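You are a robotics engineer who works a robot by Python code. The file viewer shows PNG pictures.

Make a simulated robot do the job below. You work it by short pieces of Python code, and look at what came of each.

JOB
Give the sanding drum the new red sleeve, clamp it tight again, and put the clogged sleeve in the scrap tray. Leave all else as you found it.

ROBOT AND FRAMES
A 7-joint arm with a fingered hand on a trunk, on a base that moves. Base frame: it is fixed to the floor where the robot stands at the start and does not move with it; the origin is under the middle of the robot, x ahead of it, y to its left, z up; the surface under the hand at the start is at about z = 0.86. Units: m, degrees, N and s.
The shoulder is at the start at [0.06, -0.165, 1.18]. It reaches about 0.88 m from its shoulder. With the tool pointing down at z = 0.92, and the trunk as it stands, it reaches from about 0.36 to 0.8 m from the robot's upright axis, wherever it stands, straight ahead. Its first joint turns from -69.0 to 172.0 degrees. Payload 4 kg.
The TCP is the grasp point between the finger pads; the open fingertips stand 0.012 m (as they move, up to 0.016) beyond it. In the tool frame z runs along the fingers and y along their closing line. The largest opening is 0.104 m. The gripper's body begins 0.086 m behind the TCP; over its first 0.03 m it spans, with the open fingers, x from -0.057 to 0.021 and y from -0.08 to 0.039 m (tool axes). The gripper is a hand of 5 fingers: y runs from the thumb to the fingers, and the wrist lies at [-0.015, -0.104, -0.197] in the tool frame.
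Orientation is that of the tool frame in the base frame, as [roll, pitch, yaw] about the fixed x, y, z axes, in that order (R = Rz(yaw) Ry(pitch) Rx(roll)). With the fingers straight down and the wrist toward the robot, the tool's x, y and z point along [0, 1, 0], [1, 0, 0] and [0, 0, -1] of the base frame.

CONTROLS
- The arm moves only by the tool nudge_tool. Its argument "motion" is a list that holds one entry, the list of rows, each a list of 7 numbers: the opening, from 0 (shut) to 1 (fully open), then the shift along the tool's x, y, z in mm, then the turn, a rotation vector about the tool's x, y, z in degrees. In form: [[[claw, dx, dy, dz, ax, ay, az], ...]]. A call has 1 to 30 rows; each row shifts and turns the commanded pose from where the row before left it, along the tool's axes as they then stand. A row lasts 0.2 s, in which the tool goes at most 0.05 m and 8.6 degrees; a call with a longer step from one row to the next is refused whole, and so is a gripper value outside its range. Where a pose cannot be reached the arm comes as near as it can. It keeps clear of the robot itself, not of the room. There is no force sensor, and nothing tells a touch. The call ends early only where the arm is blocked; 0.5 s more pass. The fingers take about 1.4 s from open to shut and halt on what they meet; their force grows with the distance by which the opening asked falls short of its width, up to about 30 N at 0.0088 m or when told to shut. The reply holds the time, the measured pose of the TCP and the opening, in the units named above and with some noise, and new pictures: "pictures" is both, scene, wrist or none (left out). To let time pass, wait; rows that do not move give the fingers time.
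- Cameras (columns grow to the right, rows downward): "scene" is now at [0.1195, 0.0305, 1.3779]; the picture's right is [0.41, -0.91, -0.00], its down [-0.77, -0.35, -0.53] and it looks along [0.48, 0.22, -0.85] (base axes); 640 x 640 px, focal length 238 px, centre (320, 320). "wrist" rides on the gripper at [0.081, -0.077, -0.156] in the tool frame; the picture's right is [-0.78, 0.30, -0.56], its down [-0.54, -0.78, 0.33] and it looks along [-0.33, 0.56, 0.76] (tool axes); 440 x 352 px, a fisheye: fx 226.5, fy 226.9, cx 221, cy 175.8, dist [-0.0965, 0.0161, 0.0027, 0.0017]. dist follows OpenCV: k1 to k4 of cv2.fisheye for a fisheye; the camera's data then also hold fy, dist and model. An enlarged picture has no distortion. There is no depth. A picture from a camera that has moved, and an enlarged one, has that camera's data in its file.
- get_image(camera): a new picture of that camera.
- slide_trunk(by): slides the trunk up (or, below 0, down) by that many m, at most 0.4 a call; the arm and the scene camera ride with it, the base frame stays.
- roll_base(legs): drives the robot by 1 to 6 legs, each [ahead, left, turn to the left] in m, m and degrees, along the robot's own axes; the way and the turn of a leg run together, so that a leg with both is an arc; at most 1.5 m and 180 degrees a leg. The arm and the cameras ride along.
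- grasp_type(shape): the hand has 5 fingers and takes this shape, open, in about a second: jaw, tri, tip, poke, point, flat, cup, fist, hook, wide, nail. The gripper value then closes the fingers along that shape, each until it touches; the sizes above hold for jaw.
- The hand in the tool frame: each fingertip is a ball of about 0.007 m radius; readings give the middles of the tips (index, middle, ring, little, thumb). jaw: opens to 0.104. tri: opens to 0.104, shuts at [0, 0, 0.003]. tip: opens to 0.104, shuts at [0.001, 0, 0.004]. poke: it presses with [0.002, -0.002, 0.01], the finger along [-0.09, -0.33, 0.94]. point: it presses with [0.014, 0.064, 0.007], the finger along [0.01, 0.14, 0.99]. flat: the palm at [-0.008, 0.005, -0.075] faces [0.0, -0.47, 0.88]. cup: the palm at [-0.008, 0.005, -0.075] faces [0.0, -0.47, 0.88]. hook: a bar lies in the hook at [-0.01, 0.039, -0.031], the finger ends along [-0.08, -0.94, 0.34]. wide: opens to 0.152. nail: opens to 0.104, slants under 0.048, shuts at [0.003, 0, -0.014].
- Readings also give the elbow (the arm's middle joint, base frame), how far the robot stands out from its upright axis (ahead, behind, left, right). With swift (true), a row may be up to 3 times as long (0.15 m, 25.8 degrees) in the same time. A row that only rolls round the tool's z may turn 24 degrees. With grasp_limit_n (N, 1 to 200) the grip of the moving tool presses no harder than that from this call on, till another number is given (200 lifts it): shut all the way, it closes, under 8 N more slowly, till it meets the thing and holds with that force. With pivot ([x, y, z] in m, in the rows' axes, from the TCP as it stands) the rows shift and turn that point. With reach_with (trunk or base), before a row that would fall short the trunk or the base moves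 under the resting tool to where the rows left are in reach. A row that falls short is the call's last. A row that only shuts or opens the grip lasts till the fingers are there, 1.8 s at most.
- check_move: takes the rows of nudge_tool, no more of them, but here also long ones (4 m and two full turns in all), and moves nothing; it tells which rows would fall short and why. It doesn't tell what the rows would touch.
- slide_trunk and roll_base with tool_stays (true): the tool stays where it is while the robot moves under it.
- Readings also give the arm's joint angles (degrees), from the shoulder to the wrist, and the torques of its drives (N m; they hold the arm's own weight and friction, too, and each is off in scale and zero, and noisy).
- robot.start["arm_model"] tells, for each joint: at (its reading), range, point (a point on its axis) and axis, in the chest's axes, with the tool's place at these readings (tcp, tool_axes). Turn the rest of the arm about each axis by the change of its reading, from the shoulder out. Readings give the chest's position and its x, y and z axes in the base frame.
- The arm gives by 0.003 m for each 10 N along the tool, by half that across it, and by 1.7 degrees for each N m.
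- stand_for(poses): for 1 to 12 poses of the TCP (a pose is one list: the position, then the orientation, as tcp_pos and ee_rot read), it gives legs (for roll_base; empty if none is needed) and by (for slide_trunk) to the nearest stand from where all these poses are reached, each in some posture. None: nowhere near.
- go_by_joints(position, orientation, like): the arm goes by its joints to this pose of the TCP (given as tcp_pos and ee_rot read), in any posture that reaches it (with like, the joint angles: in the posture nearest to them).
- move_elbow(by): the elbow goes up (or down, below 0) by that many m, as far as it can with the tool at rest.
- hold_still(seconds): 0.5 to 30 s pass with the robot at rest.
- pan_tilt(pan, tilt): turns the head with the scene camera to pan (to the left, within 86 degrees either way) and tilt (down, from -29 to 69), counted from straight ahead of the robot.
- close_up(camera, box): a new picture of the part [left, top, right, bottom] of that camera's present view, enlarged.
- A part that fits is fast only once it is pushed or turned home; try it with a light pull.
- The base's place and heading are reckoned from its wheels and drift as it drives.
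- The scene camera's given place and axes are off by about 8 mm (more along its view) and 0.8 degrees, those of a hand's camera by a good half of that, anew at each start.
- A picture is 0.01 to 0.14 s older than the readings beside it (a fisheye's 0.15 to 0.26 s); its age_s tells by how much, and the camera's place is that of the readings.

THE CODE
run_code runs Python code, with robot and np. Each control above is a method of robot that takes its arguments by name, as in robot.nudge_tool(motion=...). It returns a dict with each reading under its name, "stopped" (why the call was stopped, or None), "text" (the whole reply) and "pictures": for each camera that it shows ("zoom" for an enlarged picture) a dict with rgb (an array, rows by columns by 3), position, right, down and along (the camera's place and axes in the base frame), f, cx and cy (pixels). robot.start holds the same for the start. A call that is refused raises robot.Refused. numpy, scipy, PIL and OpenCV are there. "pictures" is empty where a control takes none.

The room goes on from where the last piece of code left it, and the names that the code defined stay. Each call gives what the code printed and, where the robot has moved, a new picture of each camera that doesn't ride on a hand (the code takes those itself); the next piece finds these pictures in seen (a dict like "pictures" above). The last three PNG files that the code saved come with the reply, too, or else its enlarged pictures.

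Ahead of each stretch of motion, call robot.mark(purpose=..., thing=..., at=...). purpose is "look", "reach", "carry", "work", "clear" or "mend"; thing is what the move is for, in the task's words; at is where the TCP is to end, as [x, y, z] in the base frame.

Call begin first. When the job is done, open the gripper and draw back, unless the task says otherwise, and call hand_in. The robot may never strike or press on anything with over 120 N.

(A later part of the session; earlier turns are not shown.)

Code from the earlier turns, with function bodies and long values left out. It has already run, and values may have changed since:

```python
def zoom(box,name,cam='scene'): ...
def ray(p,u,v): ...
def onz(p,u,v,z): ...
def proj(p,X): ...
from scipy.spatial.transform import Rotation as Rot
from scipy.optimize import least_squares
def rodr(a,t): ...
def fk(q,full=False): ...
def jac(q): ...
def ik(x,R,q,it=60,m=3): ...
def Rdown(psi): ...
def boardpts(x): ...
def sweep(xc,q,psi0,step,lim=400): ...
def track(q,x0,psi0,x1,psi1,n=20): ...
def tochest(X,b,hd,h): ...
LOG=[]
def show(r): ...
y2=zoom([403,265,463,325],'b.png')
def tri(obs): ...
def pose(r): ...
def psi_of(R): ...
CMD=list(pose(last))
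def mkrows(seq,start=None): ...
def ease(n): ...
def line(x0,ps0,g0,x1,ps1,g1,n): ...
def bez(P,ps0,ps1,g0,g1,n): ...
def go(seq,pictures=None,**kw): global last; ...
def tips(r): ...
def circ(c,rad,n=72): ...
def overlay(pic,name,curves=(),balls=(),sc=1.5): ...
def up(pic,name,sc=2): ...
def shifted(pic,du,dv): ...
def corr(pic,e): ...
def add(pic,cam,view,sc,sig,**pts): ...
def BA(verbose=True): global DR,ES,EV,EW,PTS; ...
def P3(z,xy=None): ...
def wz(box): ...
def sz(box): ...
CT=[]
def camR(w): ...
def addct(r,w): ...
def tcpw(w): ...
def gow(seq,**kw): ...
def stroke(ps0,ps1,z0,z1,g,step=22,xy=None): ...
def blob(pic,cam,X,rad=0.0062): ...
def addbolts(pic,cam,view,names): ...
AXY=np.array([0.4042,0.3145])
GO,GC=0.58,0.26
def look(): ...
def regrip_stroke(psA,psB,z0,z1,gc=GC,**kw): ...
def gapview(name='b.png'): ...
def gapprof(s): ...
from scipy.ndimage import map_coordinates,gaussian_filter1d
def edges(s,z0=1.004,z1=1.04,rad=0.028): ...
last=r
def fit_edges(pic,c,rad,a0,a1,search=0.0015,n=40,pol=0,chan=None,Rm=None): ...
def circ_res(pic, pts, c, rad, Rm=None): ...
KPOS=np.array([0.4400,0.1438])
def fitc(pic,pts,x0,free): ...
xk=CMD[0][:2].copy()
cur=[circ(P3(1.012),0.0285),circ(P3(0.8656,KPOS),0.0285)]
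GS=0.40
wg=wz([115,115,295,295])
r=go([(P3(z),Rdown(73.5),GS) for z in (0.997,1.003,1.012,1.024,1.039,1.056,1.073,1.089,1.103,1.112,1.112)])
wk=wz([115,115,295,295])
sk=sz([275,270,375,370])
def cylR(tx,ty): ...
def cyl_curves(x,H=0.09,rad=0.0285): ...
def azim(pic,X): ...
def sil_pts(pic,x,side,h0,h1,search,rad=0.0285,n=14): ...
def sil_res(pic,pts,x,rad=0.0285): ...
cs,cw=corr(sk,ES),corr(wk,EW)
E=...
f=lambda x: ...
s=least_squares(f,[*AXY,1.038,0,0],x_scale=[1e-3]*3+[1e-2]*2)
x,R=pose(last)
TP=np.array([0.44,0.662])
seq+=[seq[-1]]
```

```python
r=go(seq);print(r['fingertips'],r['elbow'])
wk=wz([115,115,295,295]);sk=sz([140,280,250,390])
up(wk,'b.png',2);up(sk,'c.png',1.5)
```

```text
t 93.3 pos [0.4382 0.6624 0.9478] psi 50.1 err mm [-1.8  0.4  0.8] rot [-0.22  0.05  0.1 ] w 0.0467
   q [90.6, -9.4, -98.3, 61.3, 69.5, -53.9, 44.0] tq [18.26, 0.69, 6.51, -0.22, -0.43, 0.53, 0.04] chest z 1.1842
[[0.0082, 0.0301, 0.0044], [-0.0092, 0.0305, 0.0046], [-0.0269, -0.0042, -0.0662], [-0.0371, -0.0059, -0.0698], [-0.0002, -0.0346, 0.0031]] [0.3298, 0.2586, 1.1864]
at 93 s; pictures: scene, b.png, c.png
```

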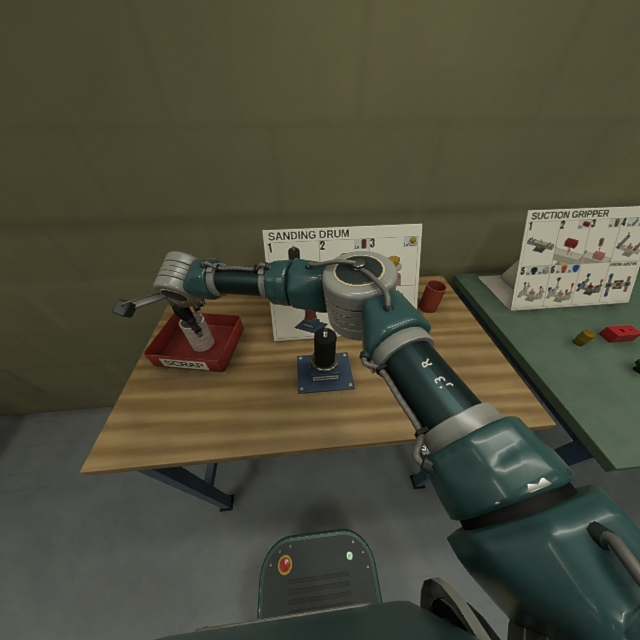

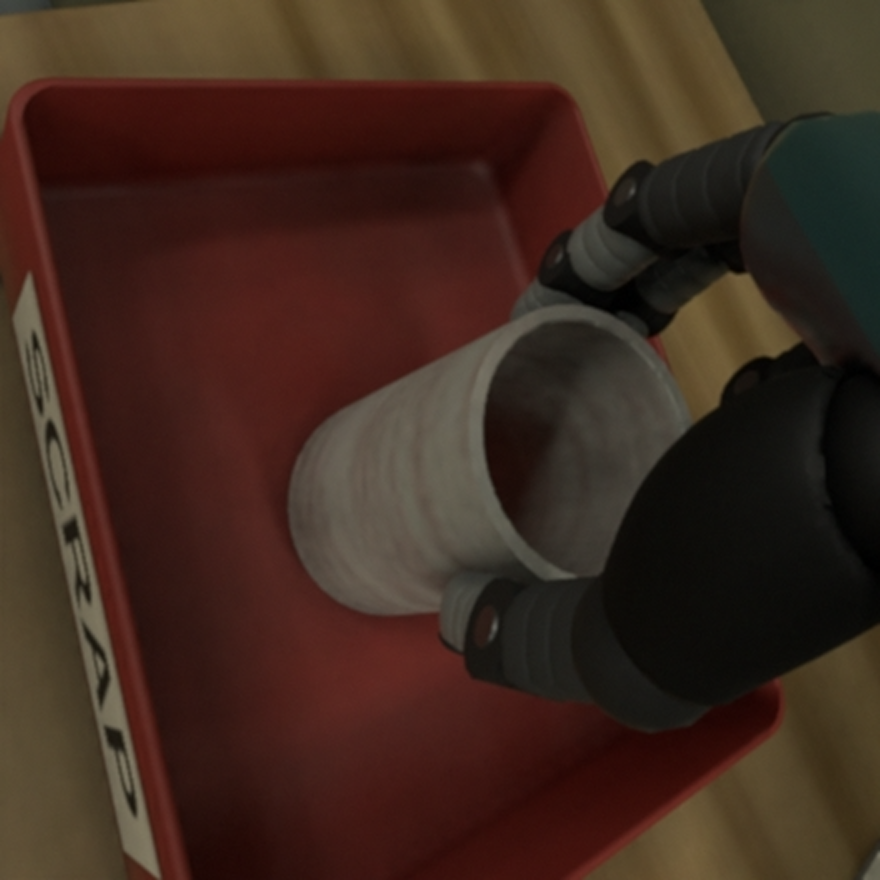

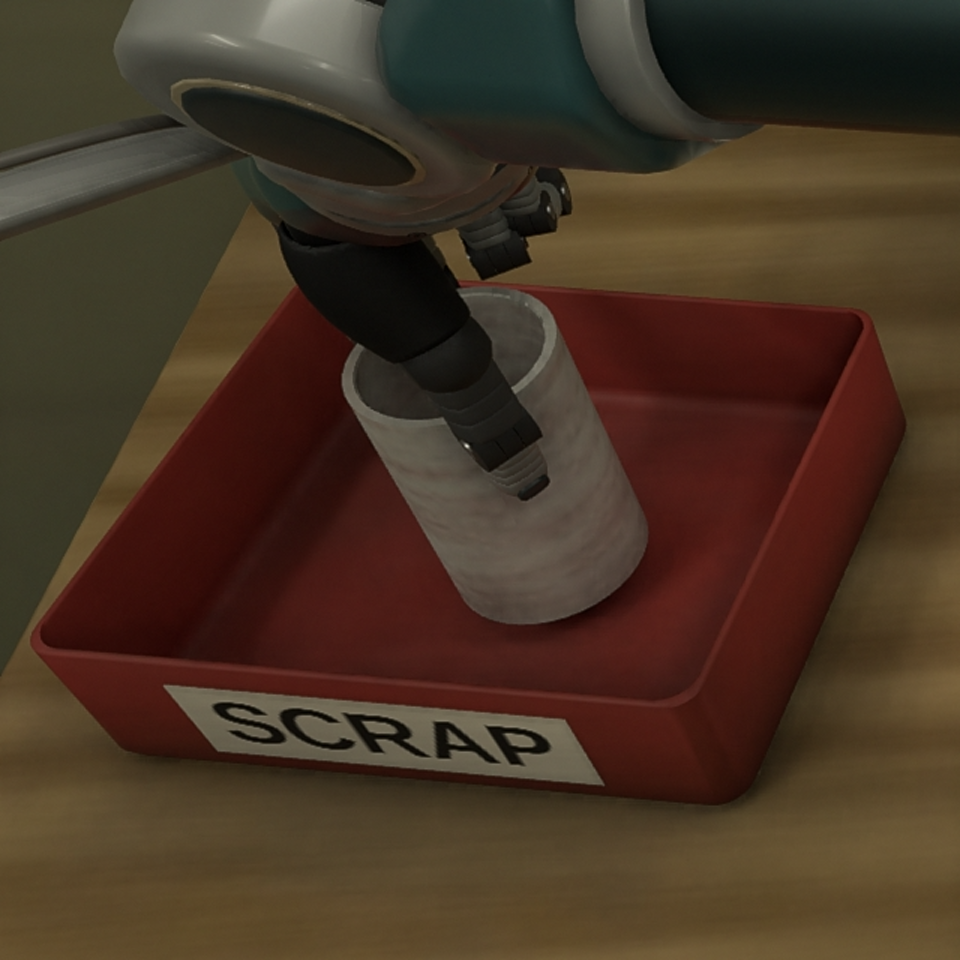

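```python
sn=sz([408,270,458,320]);sdb=sz([295,320,355,380])
cn=corr(sn,ES);c=corr(sdb,ES)
x0=np.array([0.712,0.005,0.9505])
rim=onz(corr(y2,ES),362,210,0.9505);print(rim)
e=fit_edges(cn,rim,0.0285,0,360,0.0025,60);xs,sdv=fitc(cn,e,[*rim,0.0285],[0,1,3]);print('rim',xs,sdv)
az=azim(cn,rim);e=fit_edges(cn,np.r_[xs[:2],0.8605],0.0285,az-70,az+70,0.003,30);print('foot',fitc(cn,e,[*xs[:2],0.8605,0.0285],[0,1]))
overlay(cn,'a.png',[circ(xs[:3],xs[3]),circ(np.r_[xs[:2],0.8605],0.0285)])
x=np.r_[AXY,0.922,0,0]
for sd_ in (1,-1):
    pts=sil_pts(c,x,sd_,0.025,0.078,0.002,0.0245);print(sd_,(sil_res(c,pts,x,0.0245)*1000).round(2))
overlay(c,'b.png',[circ(P3(1.008),0.0228),circ(P3(1.005),0.0245),circ(P3(0.922),0.0245)])
```

```text
[0.6974 0.0117 0.9505]
rim [0.6963 0.0121 0.9505 0.0273] 1.39
foot (array([0.6995, 0.011 , 0.8605, 0.0285]), 0.05)
1 [ 0.03  0.11  0.03  0.11 -0.02  0.11 -0.02  0.07 -0.02  0.07  0.03  0.02  0.07 -0.02]
-1 [0.06 0.15 0.19 0.14 0.14 0.1  0.06 0.18 0.18 0.14 0.1  0.1  0.14 0.18]
at 93 s; pictures: a.png, b.png
```

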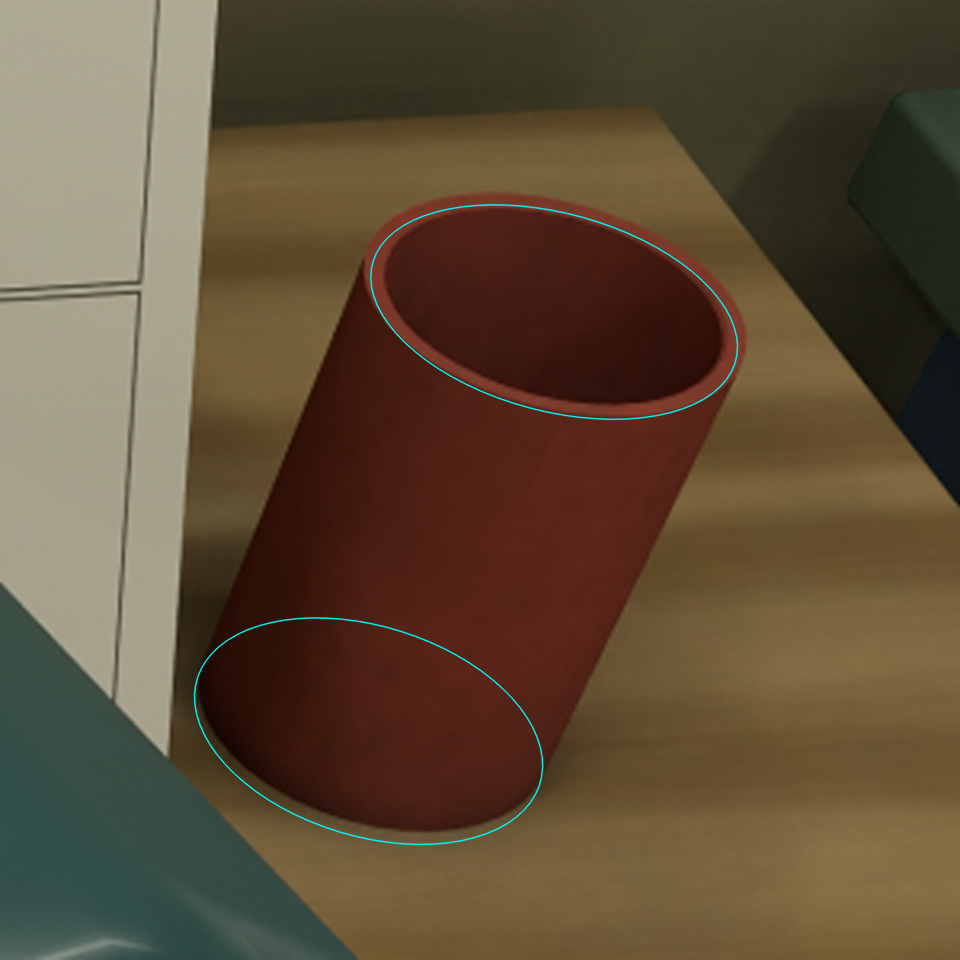

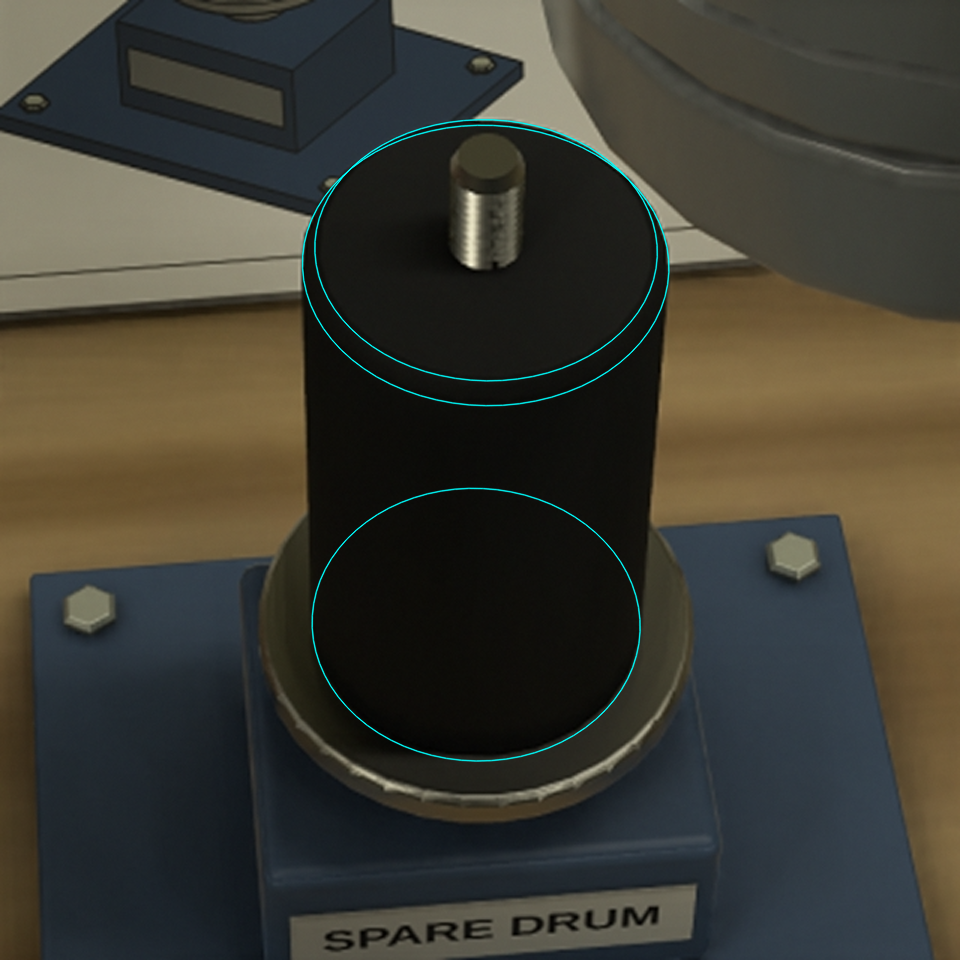

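```python
NP_=np.array([0.699,0.011])
r=go([(P3(0.941,TP),Rdown(50),GS),(P3(0.937,TP),Rdown(50),GS),(P3(0.936,TP),Rdown(50),GS)])
robot.mark(purpose='clear',thing='clogged sleeve',at=list(P3(0.99,TP)))
r=go([(P3(0.936,TP),Rdown(50),0.76)])
seq=[(P3(z,TP),Rdown(50),0.76) for z in (0.945,0.965,0.99)]
seq+=bez([P3(0.99,TP),P3(1.14,[0.44,0.64]),P3(1.14,[0.40,0.25]),P3(1.13,[0.62,-0.02]),P3(1.07,NP_),P3(0.985,NP_)],50,12,0.76,0.76,23)
seq+=[seq[-1]]*2
A=np.array([q[0] for q in seq]);print(np.c_[A,A[:,0]*0.971+A[:,1]*0.2375,-A[:,0]*0.2375+A[:,1]*0.971,np.linalg.norm(np.array(mkrows(seq))[:,1:4],axis=1)])
print(robot.check_move(motion=[mkrows(seq)])['text'])
```

```text
t 94.4 pos [0.4406 0.6631 0.9357] psi 50.1 err mm [ 0.6  1.1 -0.3] rot [-0.22  0.05  0.1 ] w 0.0467
   q [86.9, -9.1, -94.6, 61.2, 64.9, -55.7, 43.0] tq [17.12, -0.14, 5.9, 0.22, -0.41, 0.59, 0.08] chest z 1.1836
t 96.1 pos [0.4404 0.6632 0.9355] psi 50.1 err mm [ 0.4  1.2 -0.5] rot [-0.22  0.05  0.1 ] w 0.0804
   q [86.9, -9.1, -94.6, 61.2, 64.9, -55.7, 43.0] tq [17.81, -0.34, 6.31, -0.08, -0.44, 0.55, 0.05] chest z 1.1836
[[ 0.44    0.662   0.945   0.5845  0.5383  9.    ]
 [ 0.44    0.662   0.965   0.5845  0.5383 20.    ]
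 [ 0.44    0.662   0.99    0.5845  0.5383 25.    ]
 [ 0.4398  0.6562  1.0097  0.5828  0.5327 20.5638]
 [ 0.4391  0.6426  1.0306  0.579   0.5197 24.9041]
 [ 0.4387  0.6211  1.0498  0.5735  0.4989 28.8741]
 [ 0.4389  0.5931  1.0663  0.5671  0.4717 32.4334]
 [ 0.4404  0.5604  1.08    0.5607  0.4395 35.5651]
 [ 0.4433  0.5239  1.0913  0.5549  0.4034 38.2732]
 [ 0.4479  0.4846  1.1004  0.55    0.3642 40.5619]
 [ 0.4544  0.4433  1.1075  0.5465  0.3225 42.4331]
 [ 0.4628  0.4006  1.1129  0.5445  0.279  43.8879]
 [ 0.4733  0.3571  1.1166  0.5444  0.2343 44.9268]
 [ 0.4859  0.3133  1.1187  0.5463  0.1888 45.5498]
 [ 0.5006  0.27    1.1193  0.5503  0.1433 45.7571]
 [ 0.5174  0.2277  1.1183  0.5564  0.0982 45.5486]
 [ 0.5361  0.1869  1.1158  0.5649  0.0542 44.9243]
 [ 0.5566  0.1483  1.1115  0.5757  0.0118 43.8838]
 [ 0.5787  0.1127  1.1053  0.5887 -0.028  42.4264]
 [ 0.6021  0.0806  1.0969  0.6038 -0.0647 40.5508]
 [ 0.6263  0.0532  1.0857  0.6208 -0.0971 38.2532]
 [ 0.6504  0.0317  1.0709  0.6391 -0.1237 35.5254]
 [ 0.6723  0.0175  1.0519  0.657  -0.1427 32.3563]
 [ 0.6887  0.0114  1.029   0.6714 -0.1525 28.7876]
 [ 0.697   0.0106  1.0055  0.6793 -0.1552 24.8991]
 [ 0.699   0.011   0.985   0.6813 -0.1553 20.5956]
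 [ 0.699   0.011   0.985   0.6813 -0.1553  0.    ]
 [ 0.699   0.011   0.985   0.6813 -0.1553  0.    ]]
every row is in reach
fingertips at the last pose, as now bent (base frame): [[0.741, 0.03, 0.981], [0.745, 0.012, 0.981], [0.695, -0.015, 1.041], [0.697, -0.026, 1.047], [0.651, 0.001, 0.982]]
at 96 s; pictures: scene
```

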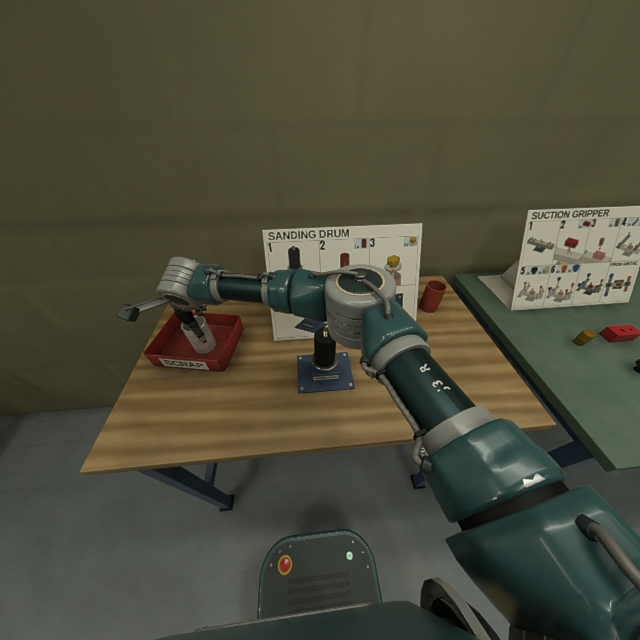

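```python
seq=[(P3(z,TP),Rdown(50),0.76) for z in (0.945,0.965,0.99)]
seq+=bez([P3(0.99,TP),P3(1.14,[0.44,0.64]),P3(1.14,[0.39,0.22]),P3(1.13,[0.60,-0.07]),P3(1.08,NP_-[0,0.005]),P3(0.985,NP_)],50,12,0.76,0.76,24)
seq+=[seq[-1]]*2
A=np.array([q[0] for q in seq]);print(np.c_[A,A[:,0]*0.971+A[:,1]*0.2375,-A[:,0]*0.2375+A[:,1]*0.971][-12:])
robot.mark(purpose='reach',thing='new red sleeve',at=list(P3(0.933,NP_)))
r=go(seq);print(r['fingertips'],r['elbow'])
wk=wz([115,115,295,295]);sk=sz([400,250,470,320]);st=sz([140,280,250,390])
cur=[circ(P3(0.9505,NP_),0.0285),circ(P3(0.8605,NP_),0.0285)]
overlay(corr(wk,EW),'a.png',cur,tips(r),2);overlay(corr(sk,ES),'b.png',cur,tips(r));up(st,'c.png',1)
```

```text
[[ 0.5308  0.1524  1.1167  0.5517  0.0219]
 [ 0.5513  0.1151  1.1126  0.5626 -0.0192]
 [ 0.5738  0.081   1.1066  0.5764 -0.0576]
 [ 0.5983  0.0514  1.0981  0.5931 -0.0922]
 [ 0.6243  0.0275  1.0866  0.6127 -0.1215]
 [ 0.6503  0.0115  1.0709  0.6342 -0.1433]
 [ 0.6734  0.0047  1.0508  0.655  -0.1554]
 [ 0.6893  0.0055  1.0278  0.6706 -0.1584]
 [ 0.6971  0.0089  1.005   0.679  -0.1569]
 [ 0.699   0.011   0.985   0.6813 -0.1553]
 [ 0.699   0.011   0.985   0.6813 -0.1553]
 [ 0.699   0.011   0.985   0.6813 -0.1553]]
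t 102.8 pos [0.6979 0.012  0.9854] psi 12.2 err mm [-1.1  1.   0.4] rot [0.2  0.04 0.2 ] w 0.0804
   q [86.8, 57.2, -84.4, 63.3, 81.3, -55.0, 9.4] tq [16.0, 1.36, 6.6, 0.89, -0.14, 0.64, 0.02] chest z 1.1856
[[0.009, 0.0462, 0.0037], [-0.0089, 0.0466, 0.0042], [-0.0249, -0.0068, -0.0549], [-0.0365, -0.0077, -0.0627], [0.0, -0.0474, 0.003]] [0.2871, -0.1117, 1.1756]
at 103 s; pictures: scene, a.png, b.png, c.png
```

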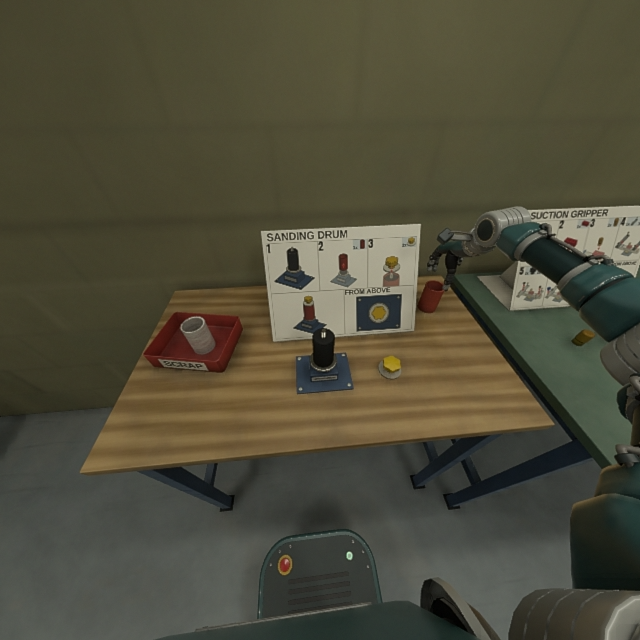

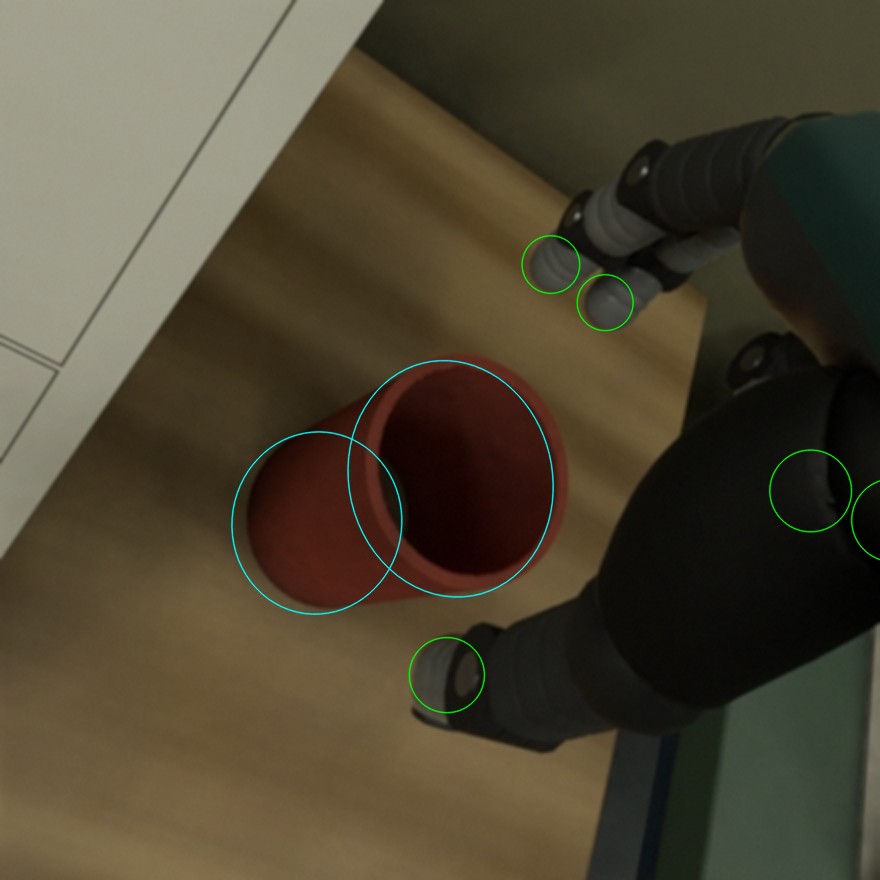

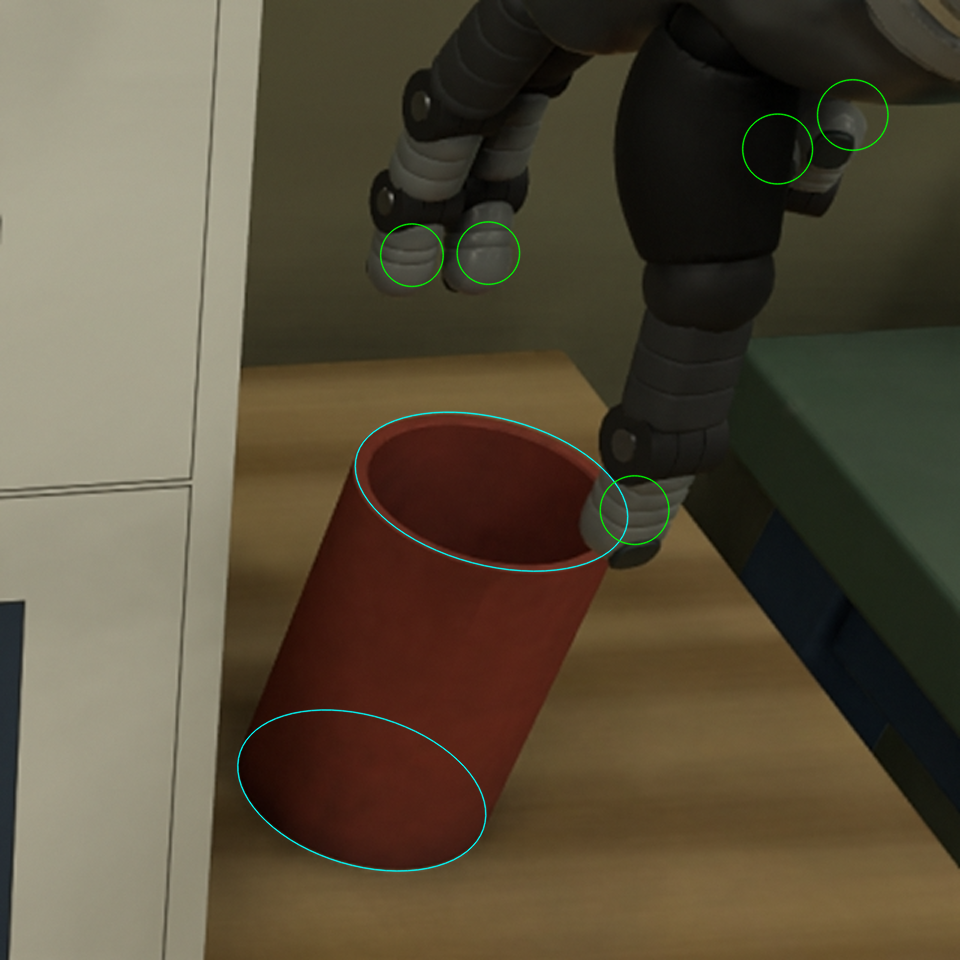

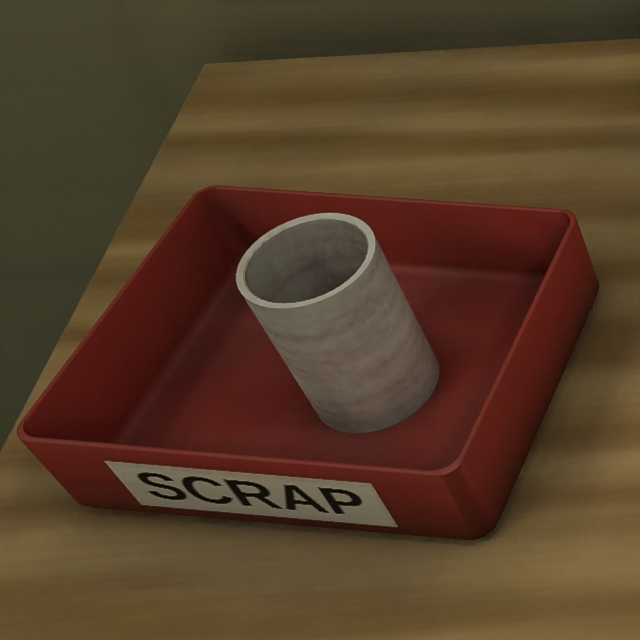

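```python
RCT=Rot.from_matrix([c_[1] for c_ in CT]).mean().as_matrix();PCT=(np.sum([c_[0] for c_ in CT],0)+4*np.array([0.081,-0.077,-0.156]))/(len(CT)+4)
print(PCT,len(CT))
def wcam(pic,x,R):
    q=dict(pic);q['position']=x+R@PCT;q['right'],q['down'],q['along']=(R@RCT).T;return corr(q,EW)
r=last;x,R=pose(r);cw=wcam(wk,x,R)
c0=onz(cw,467/2,472/2,0.9505)
e=fit_edges(cw,c0,0.0285,0,360,0.0013,72,pol=0);xs,sdv=fitc(cw,e,[*c0,0.0285],[0,1,2]);print('rim free z',xs,sdv)
xs2,sdv=fitc(cw,e,[*c0,0.0285],[0,1,3]);print('rim fixed z',xs2,sdv)
az=azim(cw,c0);e2=fit_edges(cw,np.r_[xs2[:2],0.8605],0.0285,az-80,az+80,0.003,30);print('foot',fitc(cw,e2,[*xs2[:2],0.8605,0.0285],[0,1]))
cs=corr(sk,ES);sc=shifted(cs,-11/1.5/cs['f'],10/1.5/cs['f'])
print('tri',tri([(cw,*proj(cw,xs2[:3])[0]),(sc,*proj(cs,P3(0.9505,NP_))[0])]))
# reference: the old sleeve when gripped
rg=[q for q in LOG if abs(q['time']-86.6)<0.06][0];xg,Rg=pose(rg);cg=wcam(wg,xg,Rg)
e=fit_edges(cg,P3(1.012),0.0285,-200,20,0.0015,50);xo,sdv=fitc(cg,e,[*AXY,1.012,0.0285],[0,1]);print('old',xo,sdv,Rg.T@(xo[:3]-xg))
overlay(cw,'a.png',[circ(xs2[:3],0.0285),circ(np.r_[xs2[:2],0.8605],0.0285)],tips(r),2);overlay(cg,'b.png',[circ(xo[:3],0.0285),circ(P3(0.922),0.0285)],tips(rg),2)
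```

```text
[ 0.0814 -0.0772 -0.1556] 10
rim free z [0.7032 0.0084 0.9456 0.0285] 0.68
rim fixed z [0.7008 0.0101 0.9505 0.0278] 0.67
foot (array([0.7029, 0.0097, 0.8605, 0.0285]), 0.12)
tri (array([0.6994, 0.0102, 0.9531]), [0.0007, 0.0007])
old [0.4051 0.3148 1.012  0.0285] 0.7 [-0.0012  0.0001 -0.0162]
at 103 s; pictures: a.png, b.png
```

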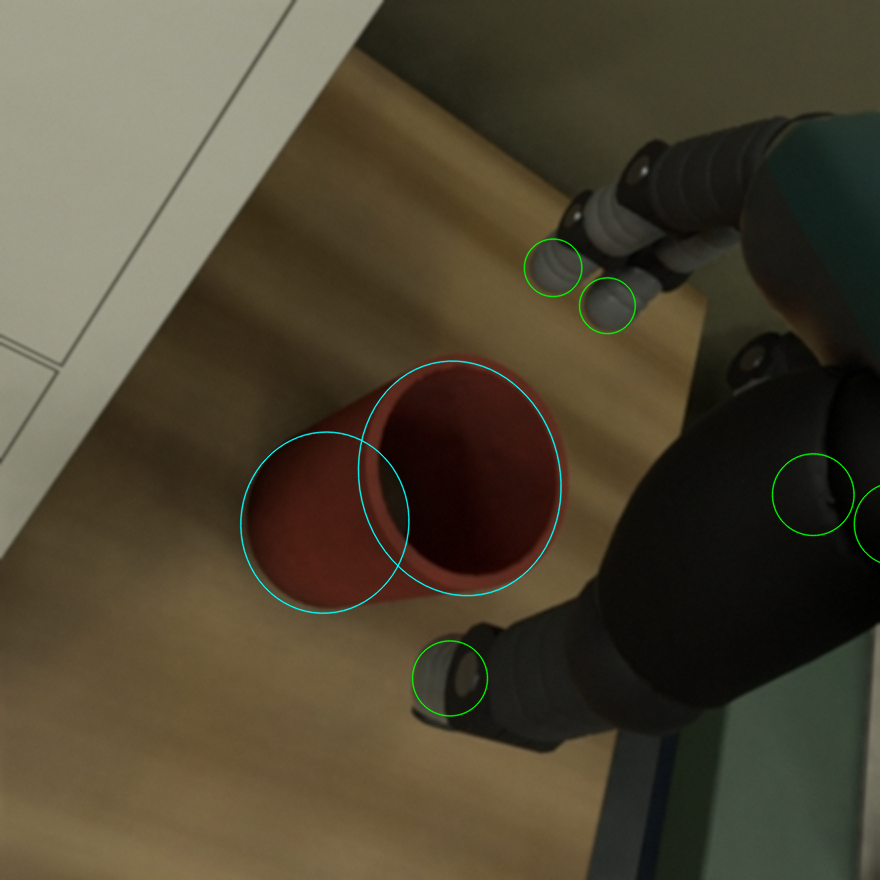

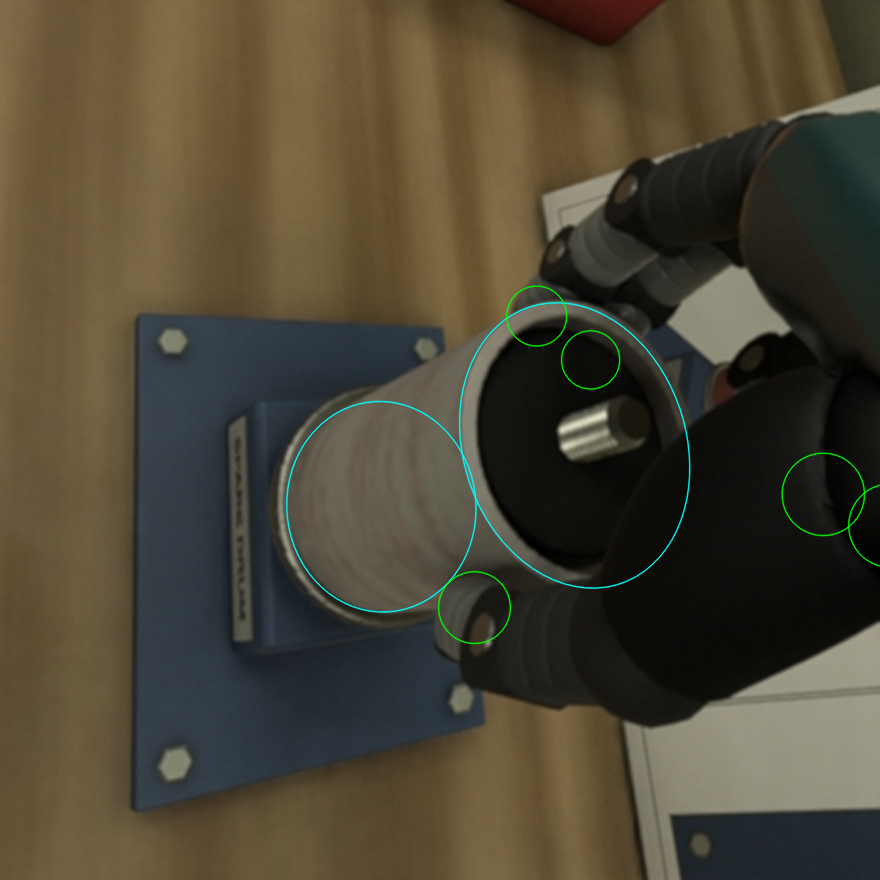

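```python
NP2=np.array([0.7025,0.0094])
seq=[(P3(z,xy),Rdown(12),0.76) for z,xy in ((0.975,0.4*NP_+0.6*NP2),(0.958,NP2),(0.942,NP2),(0.9325,NP2),(0.9325,NP2),(0.9325,NP2))]
r=go(seq);print(r['fingertips'])
wk=wz([115,115,295,295]);sk=sz([400,255,470,325])
x,R=pose(r);cw=wcam(wk,x,R)
cur=[circ(P3(0.9505,x[:2]),0.0285),circ(P3(0.8605,x[:2]),0.0285)]
overlay(cw,'a.png',cur,tips(r),2);overlay(corr(sk,ES),'b.png',cur,tips(r))
az=azim(cw,x);e2=fit_edges(cw,np.r_[x[:2],0.8605],0.0285,az-80,az+80,0.003,30);xs,sdv=fitc(cw,e2,[*x[:2],0.8605,0.0285],[0,1]);print('foot',xs,sdv,R.T@(xs[:3]-x))
```

```text
t 104.2 pos [0.7012 0.0084 0.932 ] psi 11.8 err mm [-1.3 -1.  -0.5] rot [ 0.1   0.02 -0.2 ] w 0.0804
   q [80.9, 56.0, -84.1, 60.8, 80.8, -49.2, 9.0] tq [15.97, 2.55, 6.54, 0.86, -0.14, 0.71, 0.05] chest z 1.1856
[[0.009, 0.0462, 0.0037], [-0.0089, 0.0466, 0.0042], [-0.0249, -0.0068, -0.0549], [-0.0365, -0.0077, -0.0627], [0.0, -0.0474, 0.003]]
foot [0.7021 0.0068 0.8605 0.0285] 0.16 [-0.0019  0.0006  0.0715]
at 104 s; pictures: scene, a.png, b.png
```

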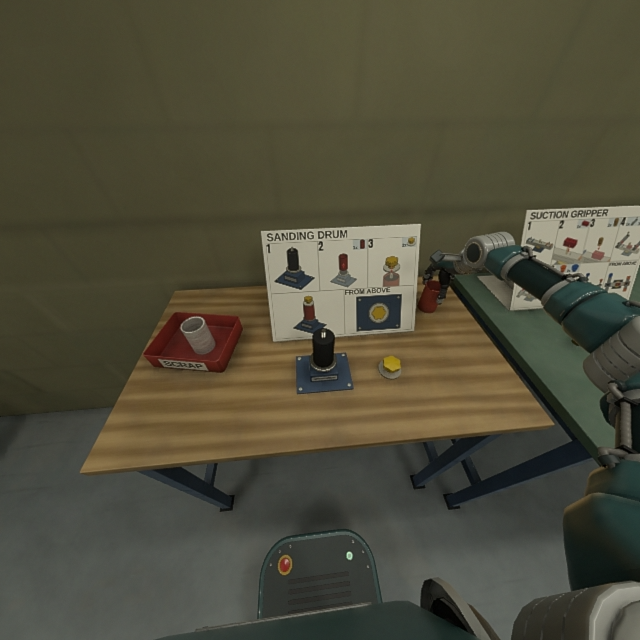

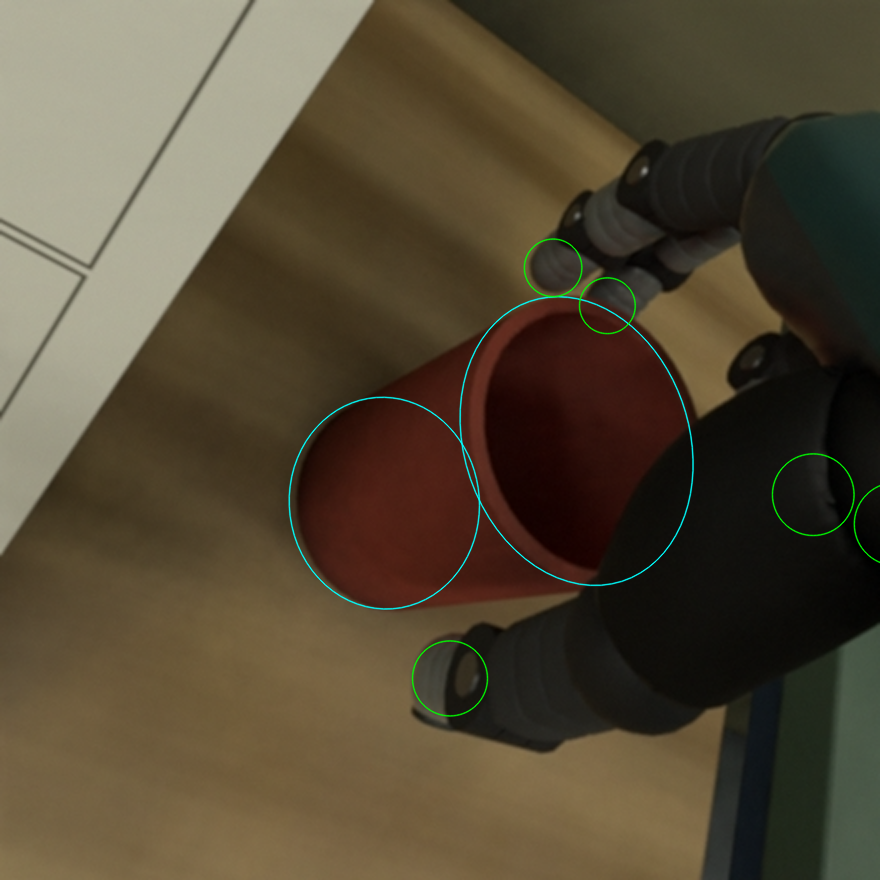

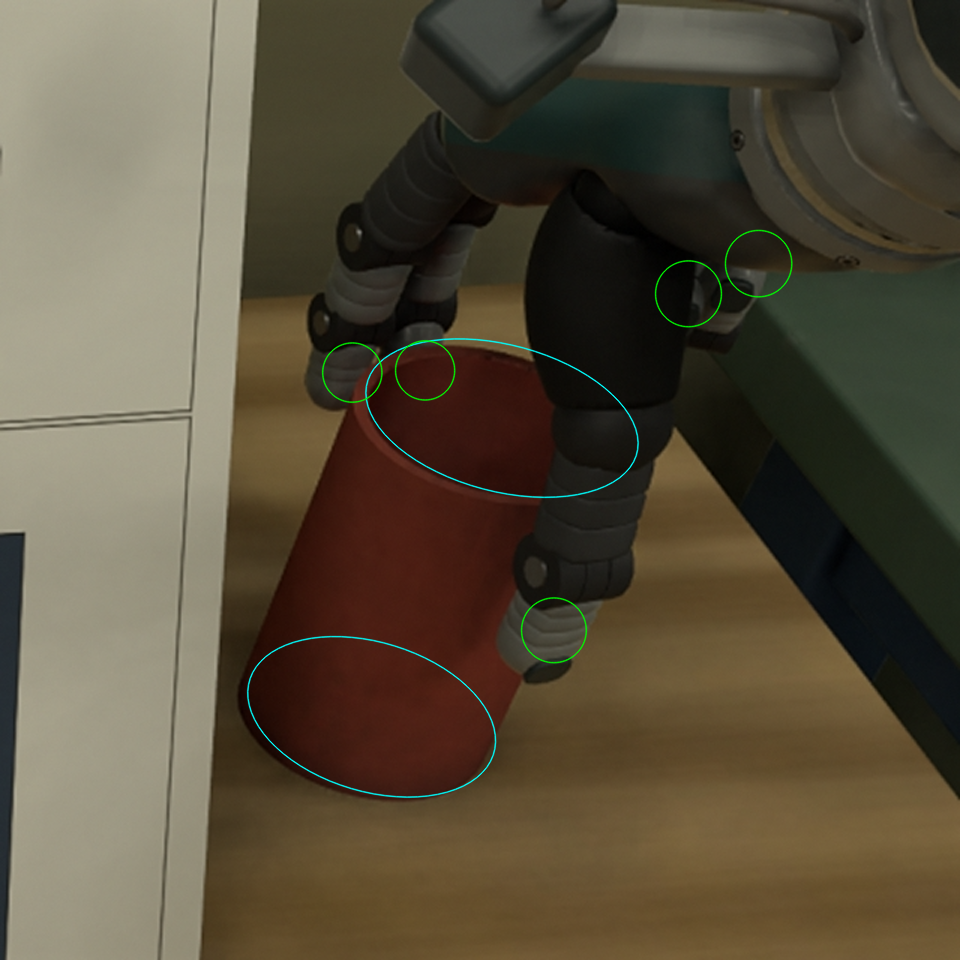

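```python
robot.mark(purpose='carry',thing='new red sleeve onto the sanding drum',at=list(P3(1.106)))
r=go([(P3(0.9325,NP2),Rdown(12),GS)]*2);print(r['fingertips'])
seq=[(P3(z,NP2),Rdown(12),GS) for z in (0.937,0.95)]
seq+=bez([P3(0.95,NP2),P3(1.07,NP2),P3(1.13,[0.55,-0.06]),P3(1.16,[0.43,0.2]),P3(1.15),P3(1.106)],12,-25,GS,GS,17)
seq+=[seq[-1]]*2
A=np.array([q[0] for q in seq]);print(np.c_[A,A[:,0]*0.971+A[:,1]*0.2375,-A[:,0]*0.2375+A[:,1]*0.971,np.linalg.norm(np.array(mkrows(seq))[:,1:4],axis=1)])
t=robot.check_move(motion=[mkrows(seq)])['text'];print(t)
assert t.startswith('every')
r=go(seq);print(r['fingertips'])
wk=wz([125,150,275,300]);sk=sz([275,270,375,370])
up(wk,'a.png',2);up(sk,'b.png',1.5)
```

```text
t 105.9 pos [0.7012 0.0083 0.9322] psi 11.8 err mm [-1.3 -1.1 -0.3] rot [ 0.1   0.02 -0.2 ] w 0.0433
   q [80.9, 56.0, -84.1, 60.7, 80.9, -49.3, 9.0] tq [15.56, 2.0, 6.5, 0.61, -0.09, 0.8, 0.05] chest z 1.1856
[[0.0084, 0.0294, 0.0037], [-0.0088, 0.0307, 0.0033], [-0.0252, -0.007, -0.0622], [-0.0366, -0.0064, -0.0682], [-0.0001, -0.0335, 0.0032]]
[[ 0.7025  0.0094  0.937   0.6844 -0.1577  4.5   ]
 [ 0.7025  0.0094  0.95    0.6844 -0.1577 13.    ]
 [ 0.7009  0.0088  0.9691  0.6827 -0.1579 19.2227]
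 [ 0.6944  0.007   0.9925  0.6759 -0.1581 24.3286]
 [ 0.681   0.0053  1.0179  0.6625 -0.1566 28.7568]
 [ 0.6604  0.0062  1.0431  0.6427 -0.1508 32.5056]
 [ 0.6341  0.0125  1.0661  0.6187 -0.1385 35.5758]
 [ 0.6045  0.0256  1.0861  0.5931 -0.1188 37.9739]
 [ 0.5742  0.0453  1.1025  0.5683 -0.0924 39.6973]
 [ 0.545   0.0705  1.1155  0.5459 -0.061  40.7376]
 [ 0.5178  0.0996  1.1254  0.5264 -0.0262 41.0906]
 [ 0.4932  0.1313  1.1327  0.5101  0.0104 40.7563]
 [ 0.4714  0.1642  1.1375  0.4967  0.0475 39.7356]
 [ 0.4525  0.1971  1.1399  0.4862  0.0839 38.0295]
 [ 0.4365  0.2289  1.1401  0.4782  0.1186 35.6378]
 [ 0.4234  0.2587  1.1378  0.4726  0.1506 32.559 ]
 [ 0.4133  0.2851  1.1324  0.469   0.1786 28.7835]
 [ 0.4065  0.306   1.1223  0.4674  0.2006 24.2264]
 [ 0.4042  0.3145  1.106   0.4672  0.2094 18.5421]
 [ 0.4042  0.3145  1.106   0.4672  0.2094  0.    ]
 [ 0.4042  0.3145  1.106   0.4672  0.2094  0.    ]]
every row is in reach
fingertips at the last pose, as now bent (base frame): [[0.434, 0.31, 1.102], [0.427, 0.293, 1.102], [0.386, 0.294, 1.168], [0.381, 0.284, 1.174], [0.372, 0.329, 1.103]]
t 110.3 pos [0.4011 0.3132 1.1051] psi -24.9 err mm [-3.1 -1.3 -0.9] rot [-0.08 -0.18  0.1 ] w 0.0466
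   q [122.3, 28.2, -103.2, 116.5, 85.1, -100.6, 121.3] tq [12.92, 0.13, 5.93, -2.83, -0.81, -0.3, 0.0] chest z 1.1858
[[0.0087, 0.0291, 0.0036], [-0.0082, 0.0302, 0.0049], [-0.0249, -0.0046, -0.0664], [-0.0377, -0.0048, -0.0702], [0.0002, -0.0345, 0.0031]]
at 110 s; pictures: scene, a.png, b.png
```

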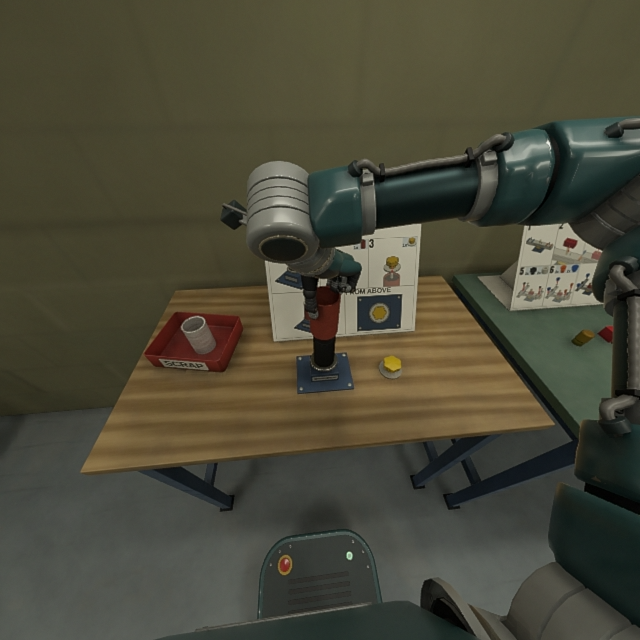

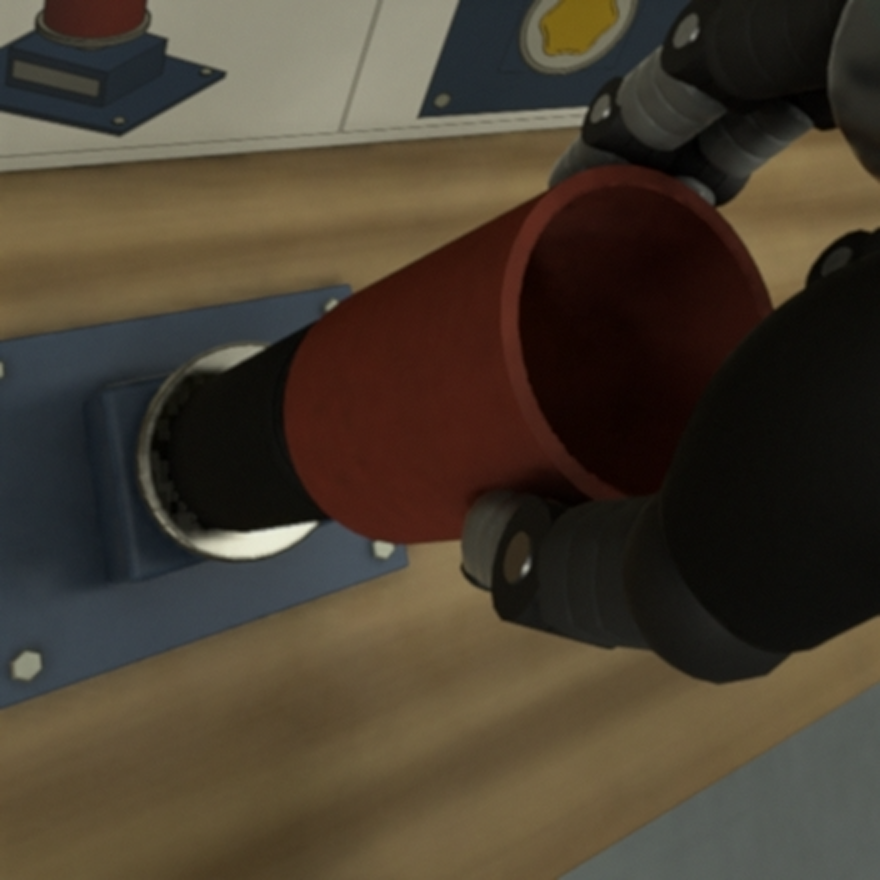

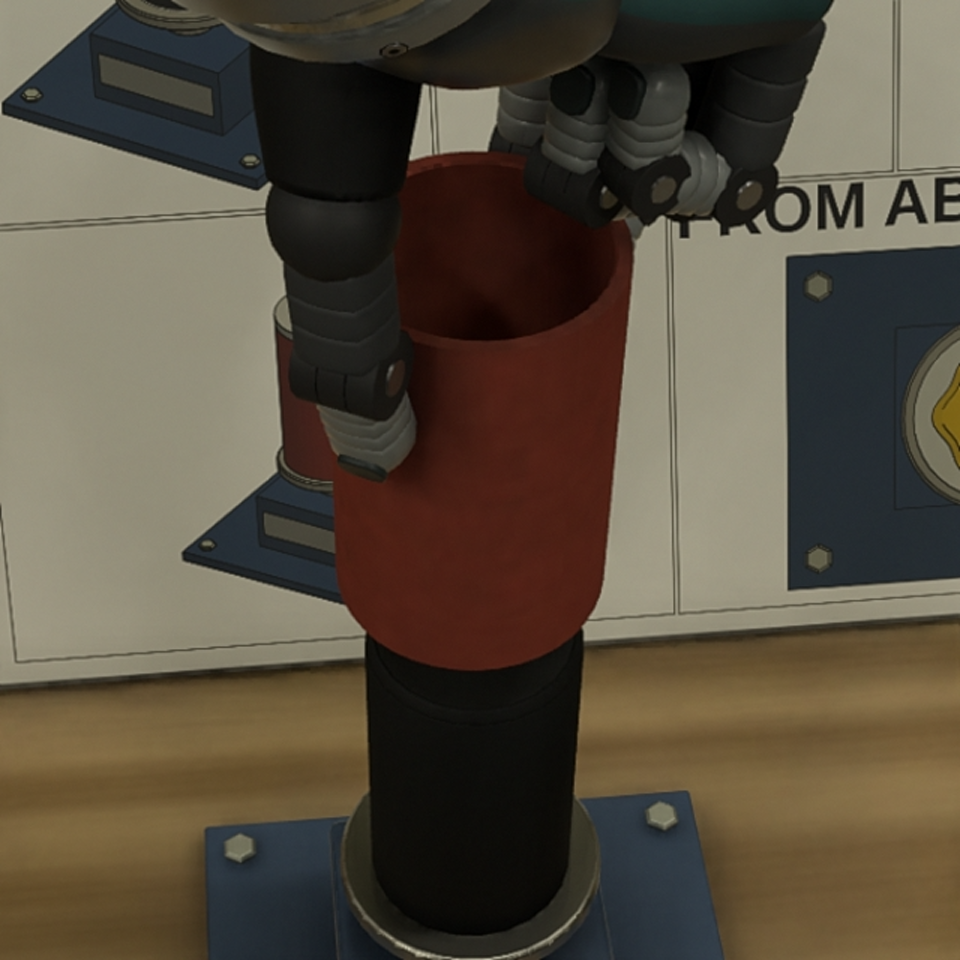

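```python
def register(pic,base,names,cam,drum=True):
    c0=base;obs=[]
    for n in names:
        X=PTS[n];uv=proj(c0,X)[0];dep=(X-c0['position'])@c0['along'];rp=0.0065*c0['f']/dep
        g=pic['rgb'][...,0].astype(float);H,W=g.shape;yy,xx=np.mgrid[:H,:W]+0.5;ok=rp<uv[0]<W-rp and rp<uv[1]<H-rp
        for _ in range(5):
            if not ok:break
            m=np.hypot(xx-uv[0],yy-uv[1])<rp;hi=np.percentile(g[m],92);lo=np.percentile(g[m],20)
            if hi-lo<25:ok=False;break
            wt=m*np.clip((g-(lo+0.7*(hi-lo)))/(0.15*(hi-lo))+0.5,0,1);uv=np.array([(wt*xx).sum(),(wt*yy).sum()])/wt.sum()
        if ok:obs.append((X,uv,dep))
    xd=np.r_[AXY,0.922,0,0];sil=np.zeros((0,2))
    def f(e):
        c=corr(c0,e);o=[(proj(c,X)[0]-uv)/c['f']*dep/0.0003 for X,uv,dep in obs]
        return np.concatenate(o+[sil_res(c,sil,xd,0.0246)/0.0003 if len(sil) else [],e/[.001,.001,.001,.003,.003,.003]])
    s=least_squares(f,np.zeros(6),x_scale=1e-3,loss='soft_l1')
    if drum:
        c=corr(c0,s.x);sil=np.vstack([sil_pts(c,xd,sd_,drum[0],drum[1],0.002,0.0246,8) for sd_ in (1,-1)])
        s=least_squares(f,s.x,x_scale=1e-3,loss='soft_l1')
    print(cam,'reg',s.x,len(obs),'res',s.fun[:-6].round(1))
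    return corr(c0,s.x)
def fit_sleeve(cams,x0,search=0.003,its=3):
    x=np.array(x0,float)
    for it in range(its):
        D=[];sr=search if it==0 else 0.0012
        for c,sides,top in cams:
            Rm=cylR(x[3],x[4]);az=azim(c,x[:3])
            D.append((c,0,fit_edges(c,x[:3],0.0285,az-70,az+70,sr,30,pol=-1,chan=[1,-1,0],Rm=Rm)))
            for a0,a1 in top:D.append((c,0.09,fit_edges(c,x[:3]+0.09*Rm[:,2],0.0285,az+a0,az+a1,sr,10,pol=-1,chan=[1,-1,0],Rm=Rm)))
            for sd_,h0,h1 in sides:D.append((c,None,sil_pts(c,x,sd_,h0,h1,sr)))
        def f(x):
            Rm=cylR(x[3],x[4]);return np.concatenate([sil_res(c,p_,x) if h is None else circ_res(c,p_,x[:3]+h*Rm[:,2],0.0285,Rm) for c,h,p_ in D])*1000
        s=least_squares(f,x,x_scale=[1e-3]*3+[1e-2]*2,loss='soft_l1',f_scale=0.2);x=s.x
    print('foot',x[:3],'off mm',((x[:2]-AXY)*1000).round(2),'tilt deg',np.degrees(x[3:]).round(2),'mad',np.median(np.abs(s.fun)).round(2),'bad',(np.abs(s.fun)>0.5).sum(),len(s.fun))
    return x
r=last;x,R=pose(r)
wk=wz([105,135,275,305]);sk=sz([278,280,373,375])
cw=register(wk,wcam(wk,x,R),['bBL','bFL'],'w',(0.03,0.055));cs=register(sk,corr(sk,ES),['bBL','bBR'],'s',(0.035,0.078))
CAMS=lambda cs,cw:[(cs,[(1,0.005,0.085),(-1,0.005,0.04)],[(170,195)]),(cw,[(1,0.02,0.085),(-1,0.01,0.03)],[(130,170)])]
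for sd_ in (1,-1):print(sd_,sil_pts(cw,np.r_[x[:2],1.033,0,0],sd_,0.01,0.08,0.002,n=3),sil_pts(cs,np.r_[x[:2],1.033,0,0],sd_,0.01,0.08,0.002,n=3))
```

```text
w reg [-0.0021 -0.0007 -0.0008  0.0019  0.0014 -0.0007] 2 res [ 1.4  1.   0.6 -1.3 -1.  -1.  -1.  -1.  -1.  -1.4 -1.   1.  -0.4 -0.8 -0.8 -0.7 -0.7 -1.1 -1.  -0.6]
s reg [ 0.0002  0.0001 -0.0002  0.     -0.0002  0.0004] 2 res [ 0.1 -0.1 -0.5 -0.  -0.3 -0.1 -0.1 -0.1 -0.1 -0.3 -0.1 -0.3 -0.2 -0.  -0.2 -0.  -0.  -0.3 -0.1 -0.1]
1 [[254.6474 262.8906]
 [290.326  258.8781]
 [336.7764 252.2454]] [[406.2719 314.9835]
 [413.6251 231.4135]
 [422.3902 138.1083]]
-1 [[224.93   156.1779]
 [255.4264 139.7752]
 [294.834  118.837 ]] [[216.2135 311.7299]
 [219.2873 227.8576]
 [216.9548 134.4398]]
at 110 s; pictures: 139_zoom.png, 140_zoom.png
```

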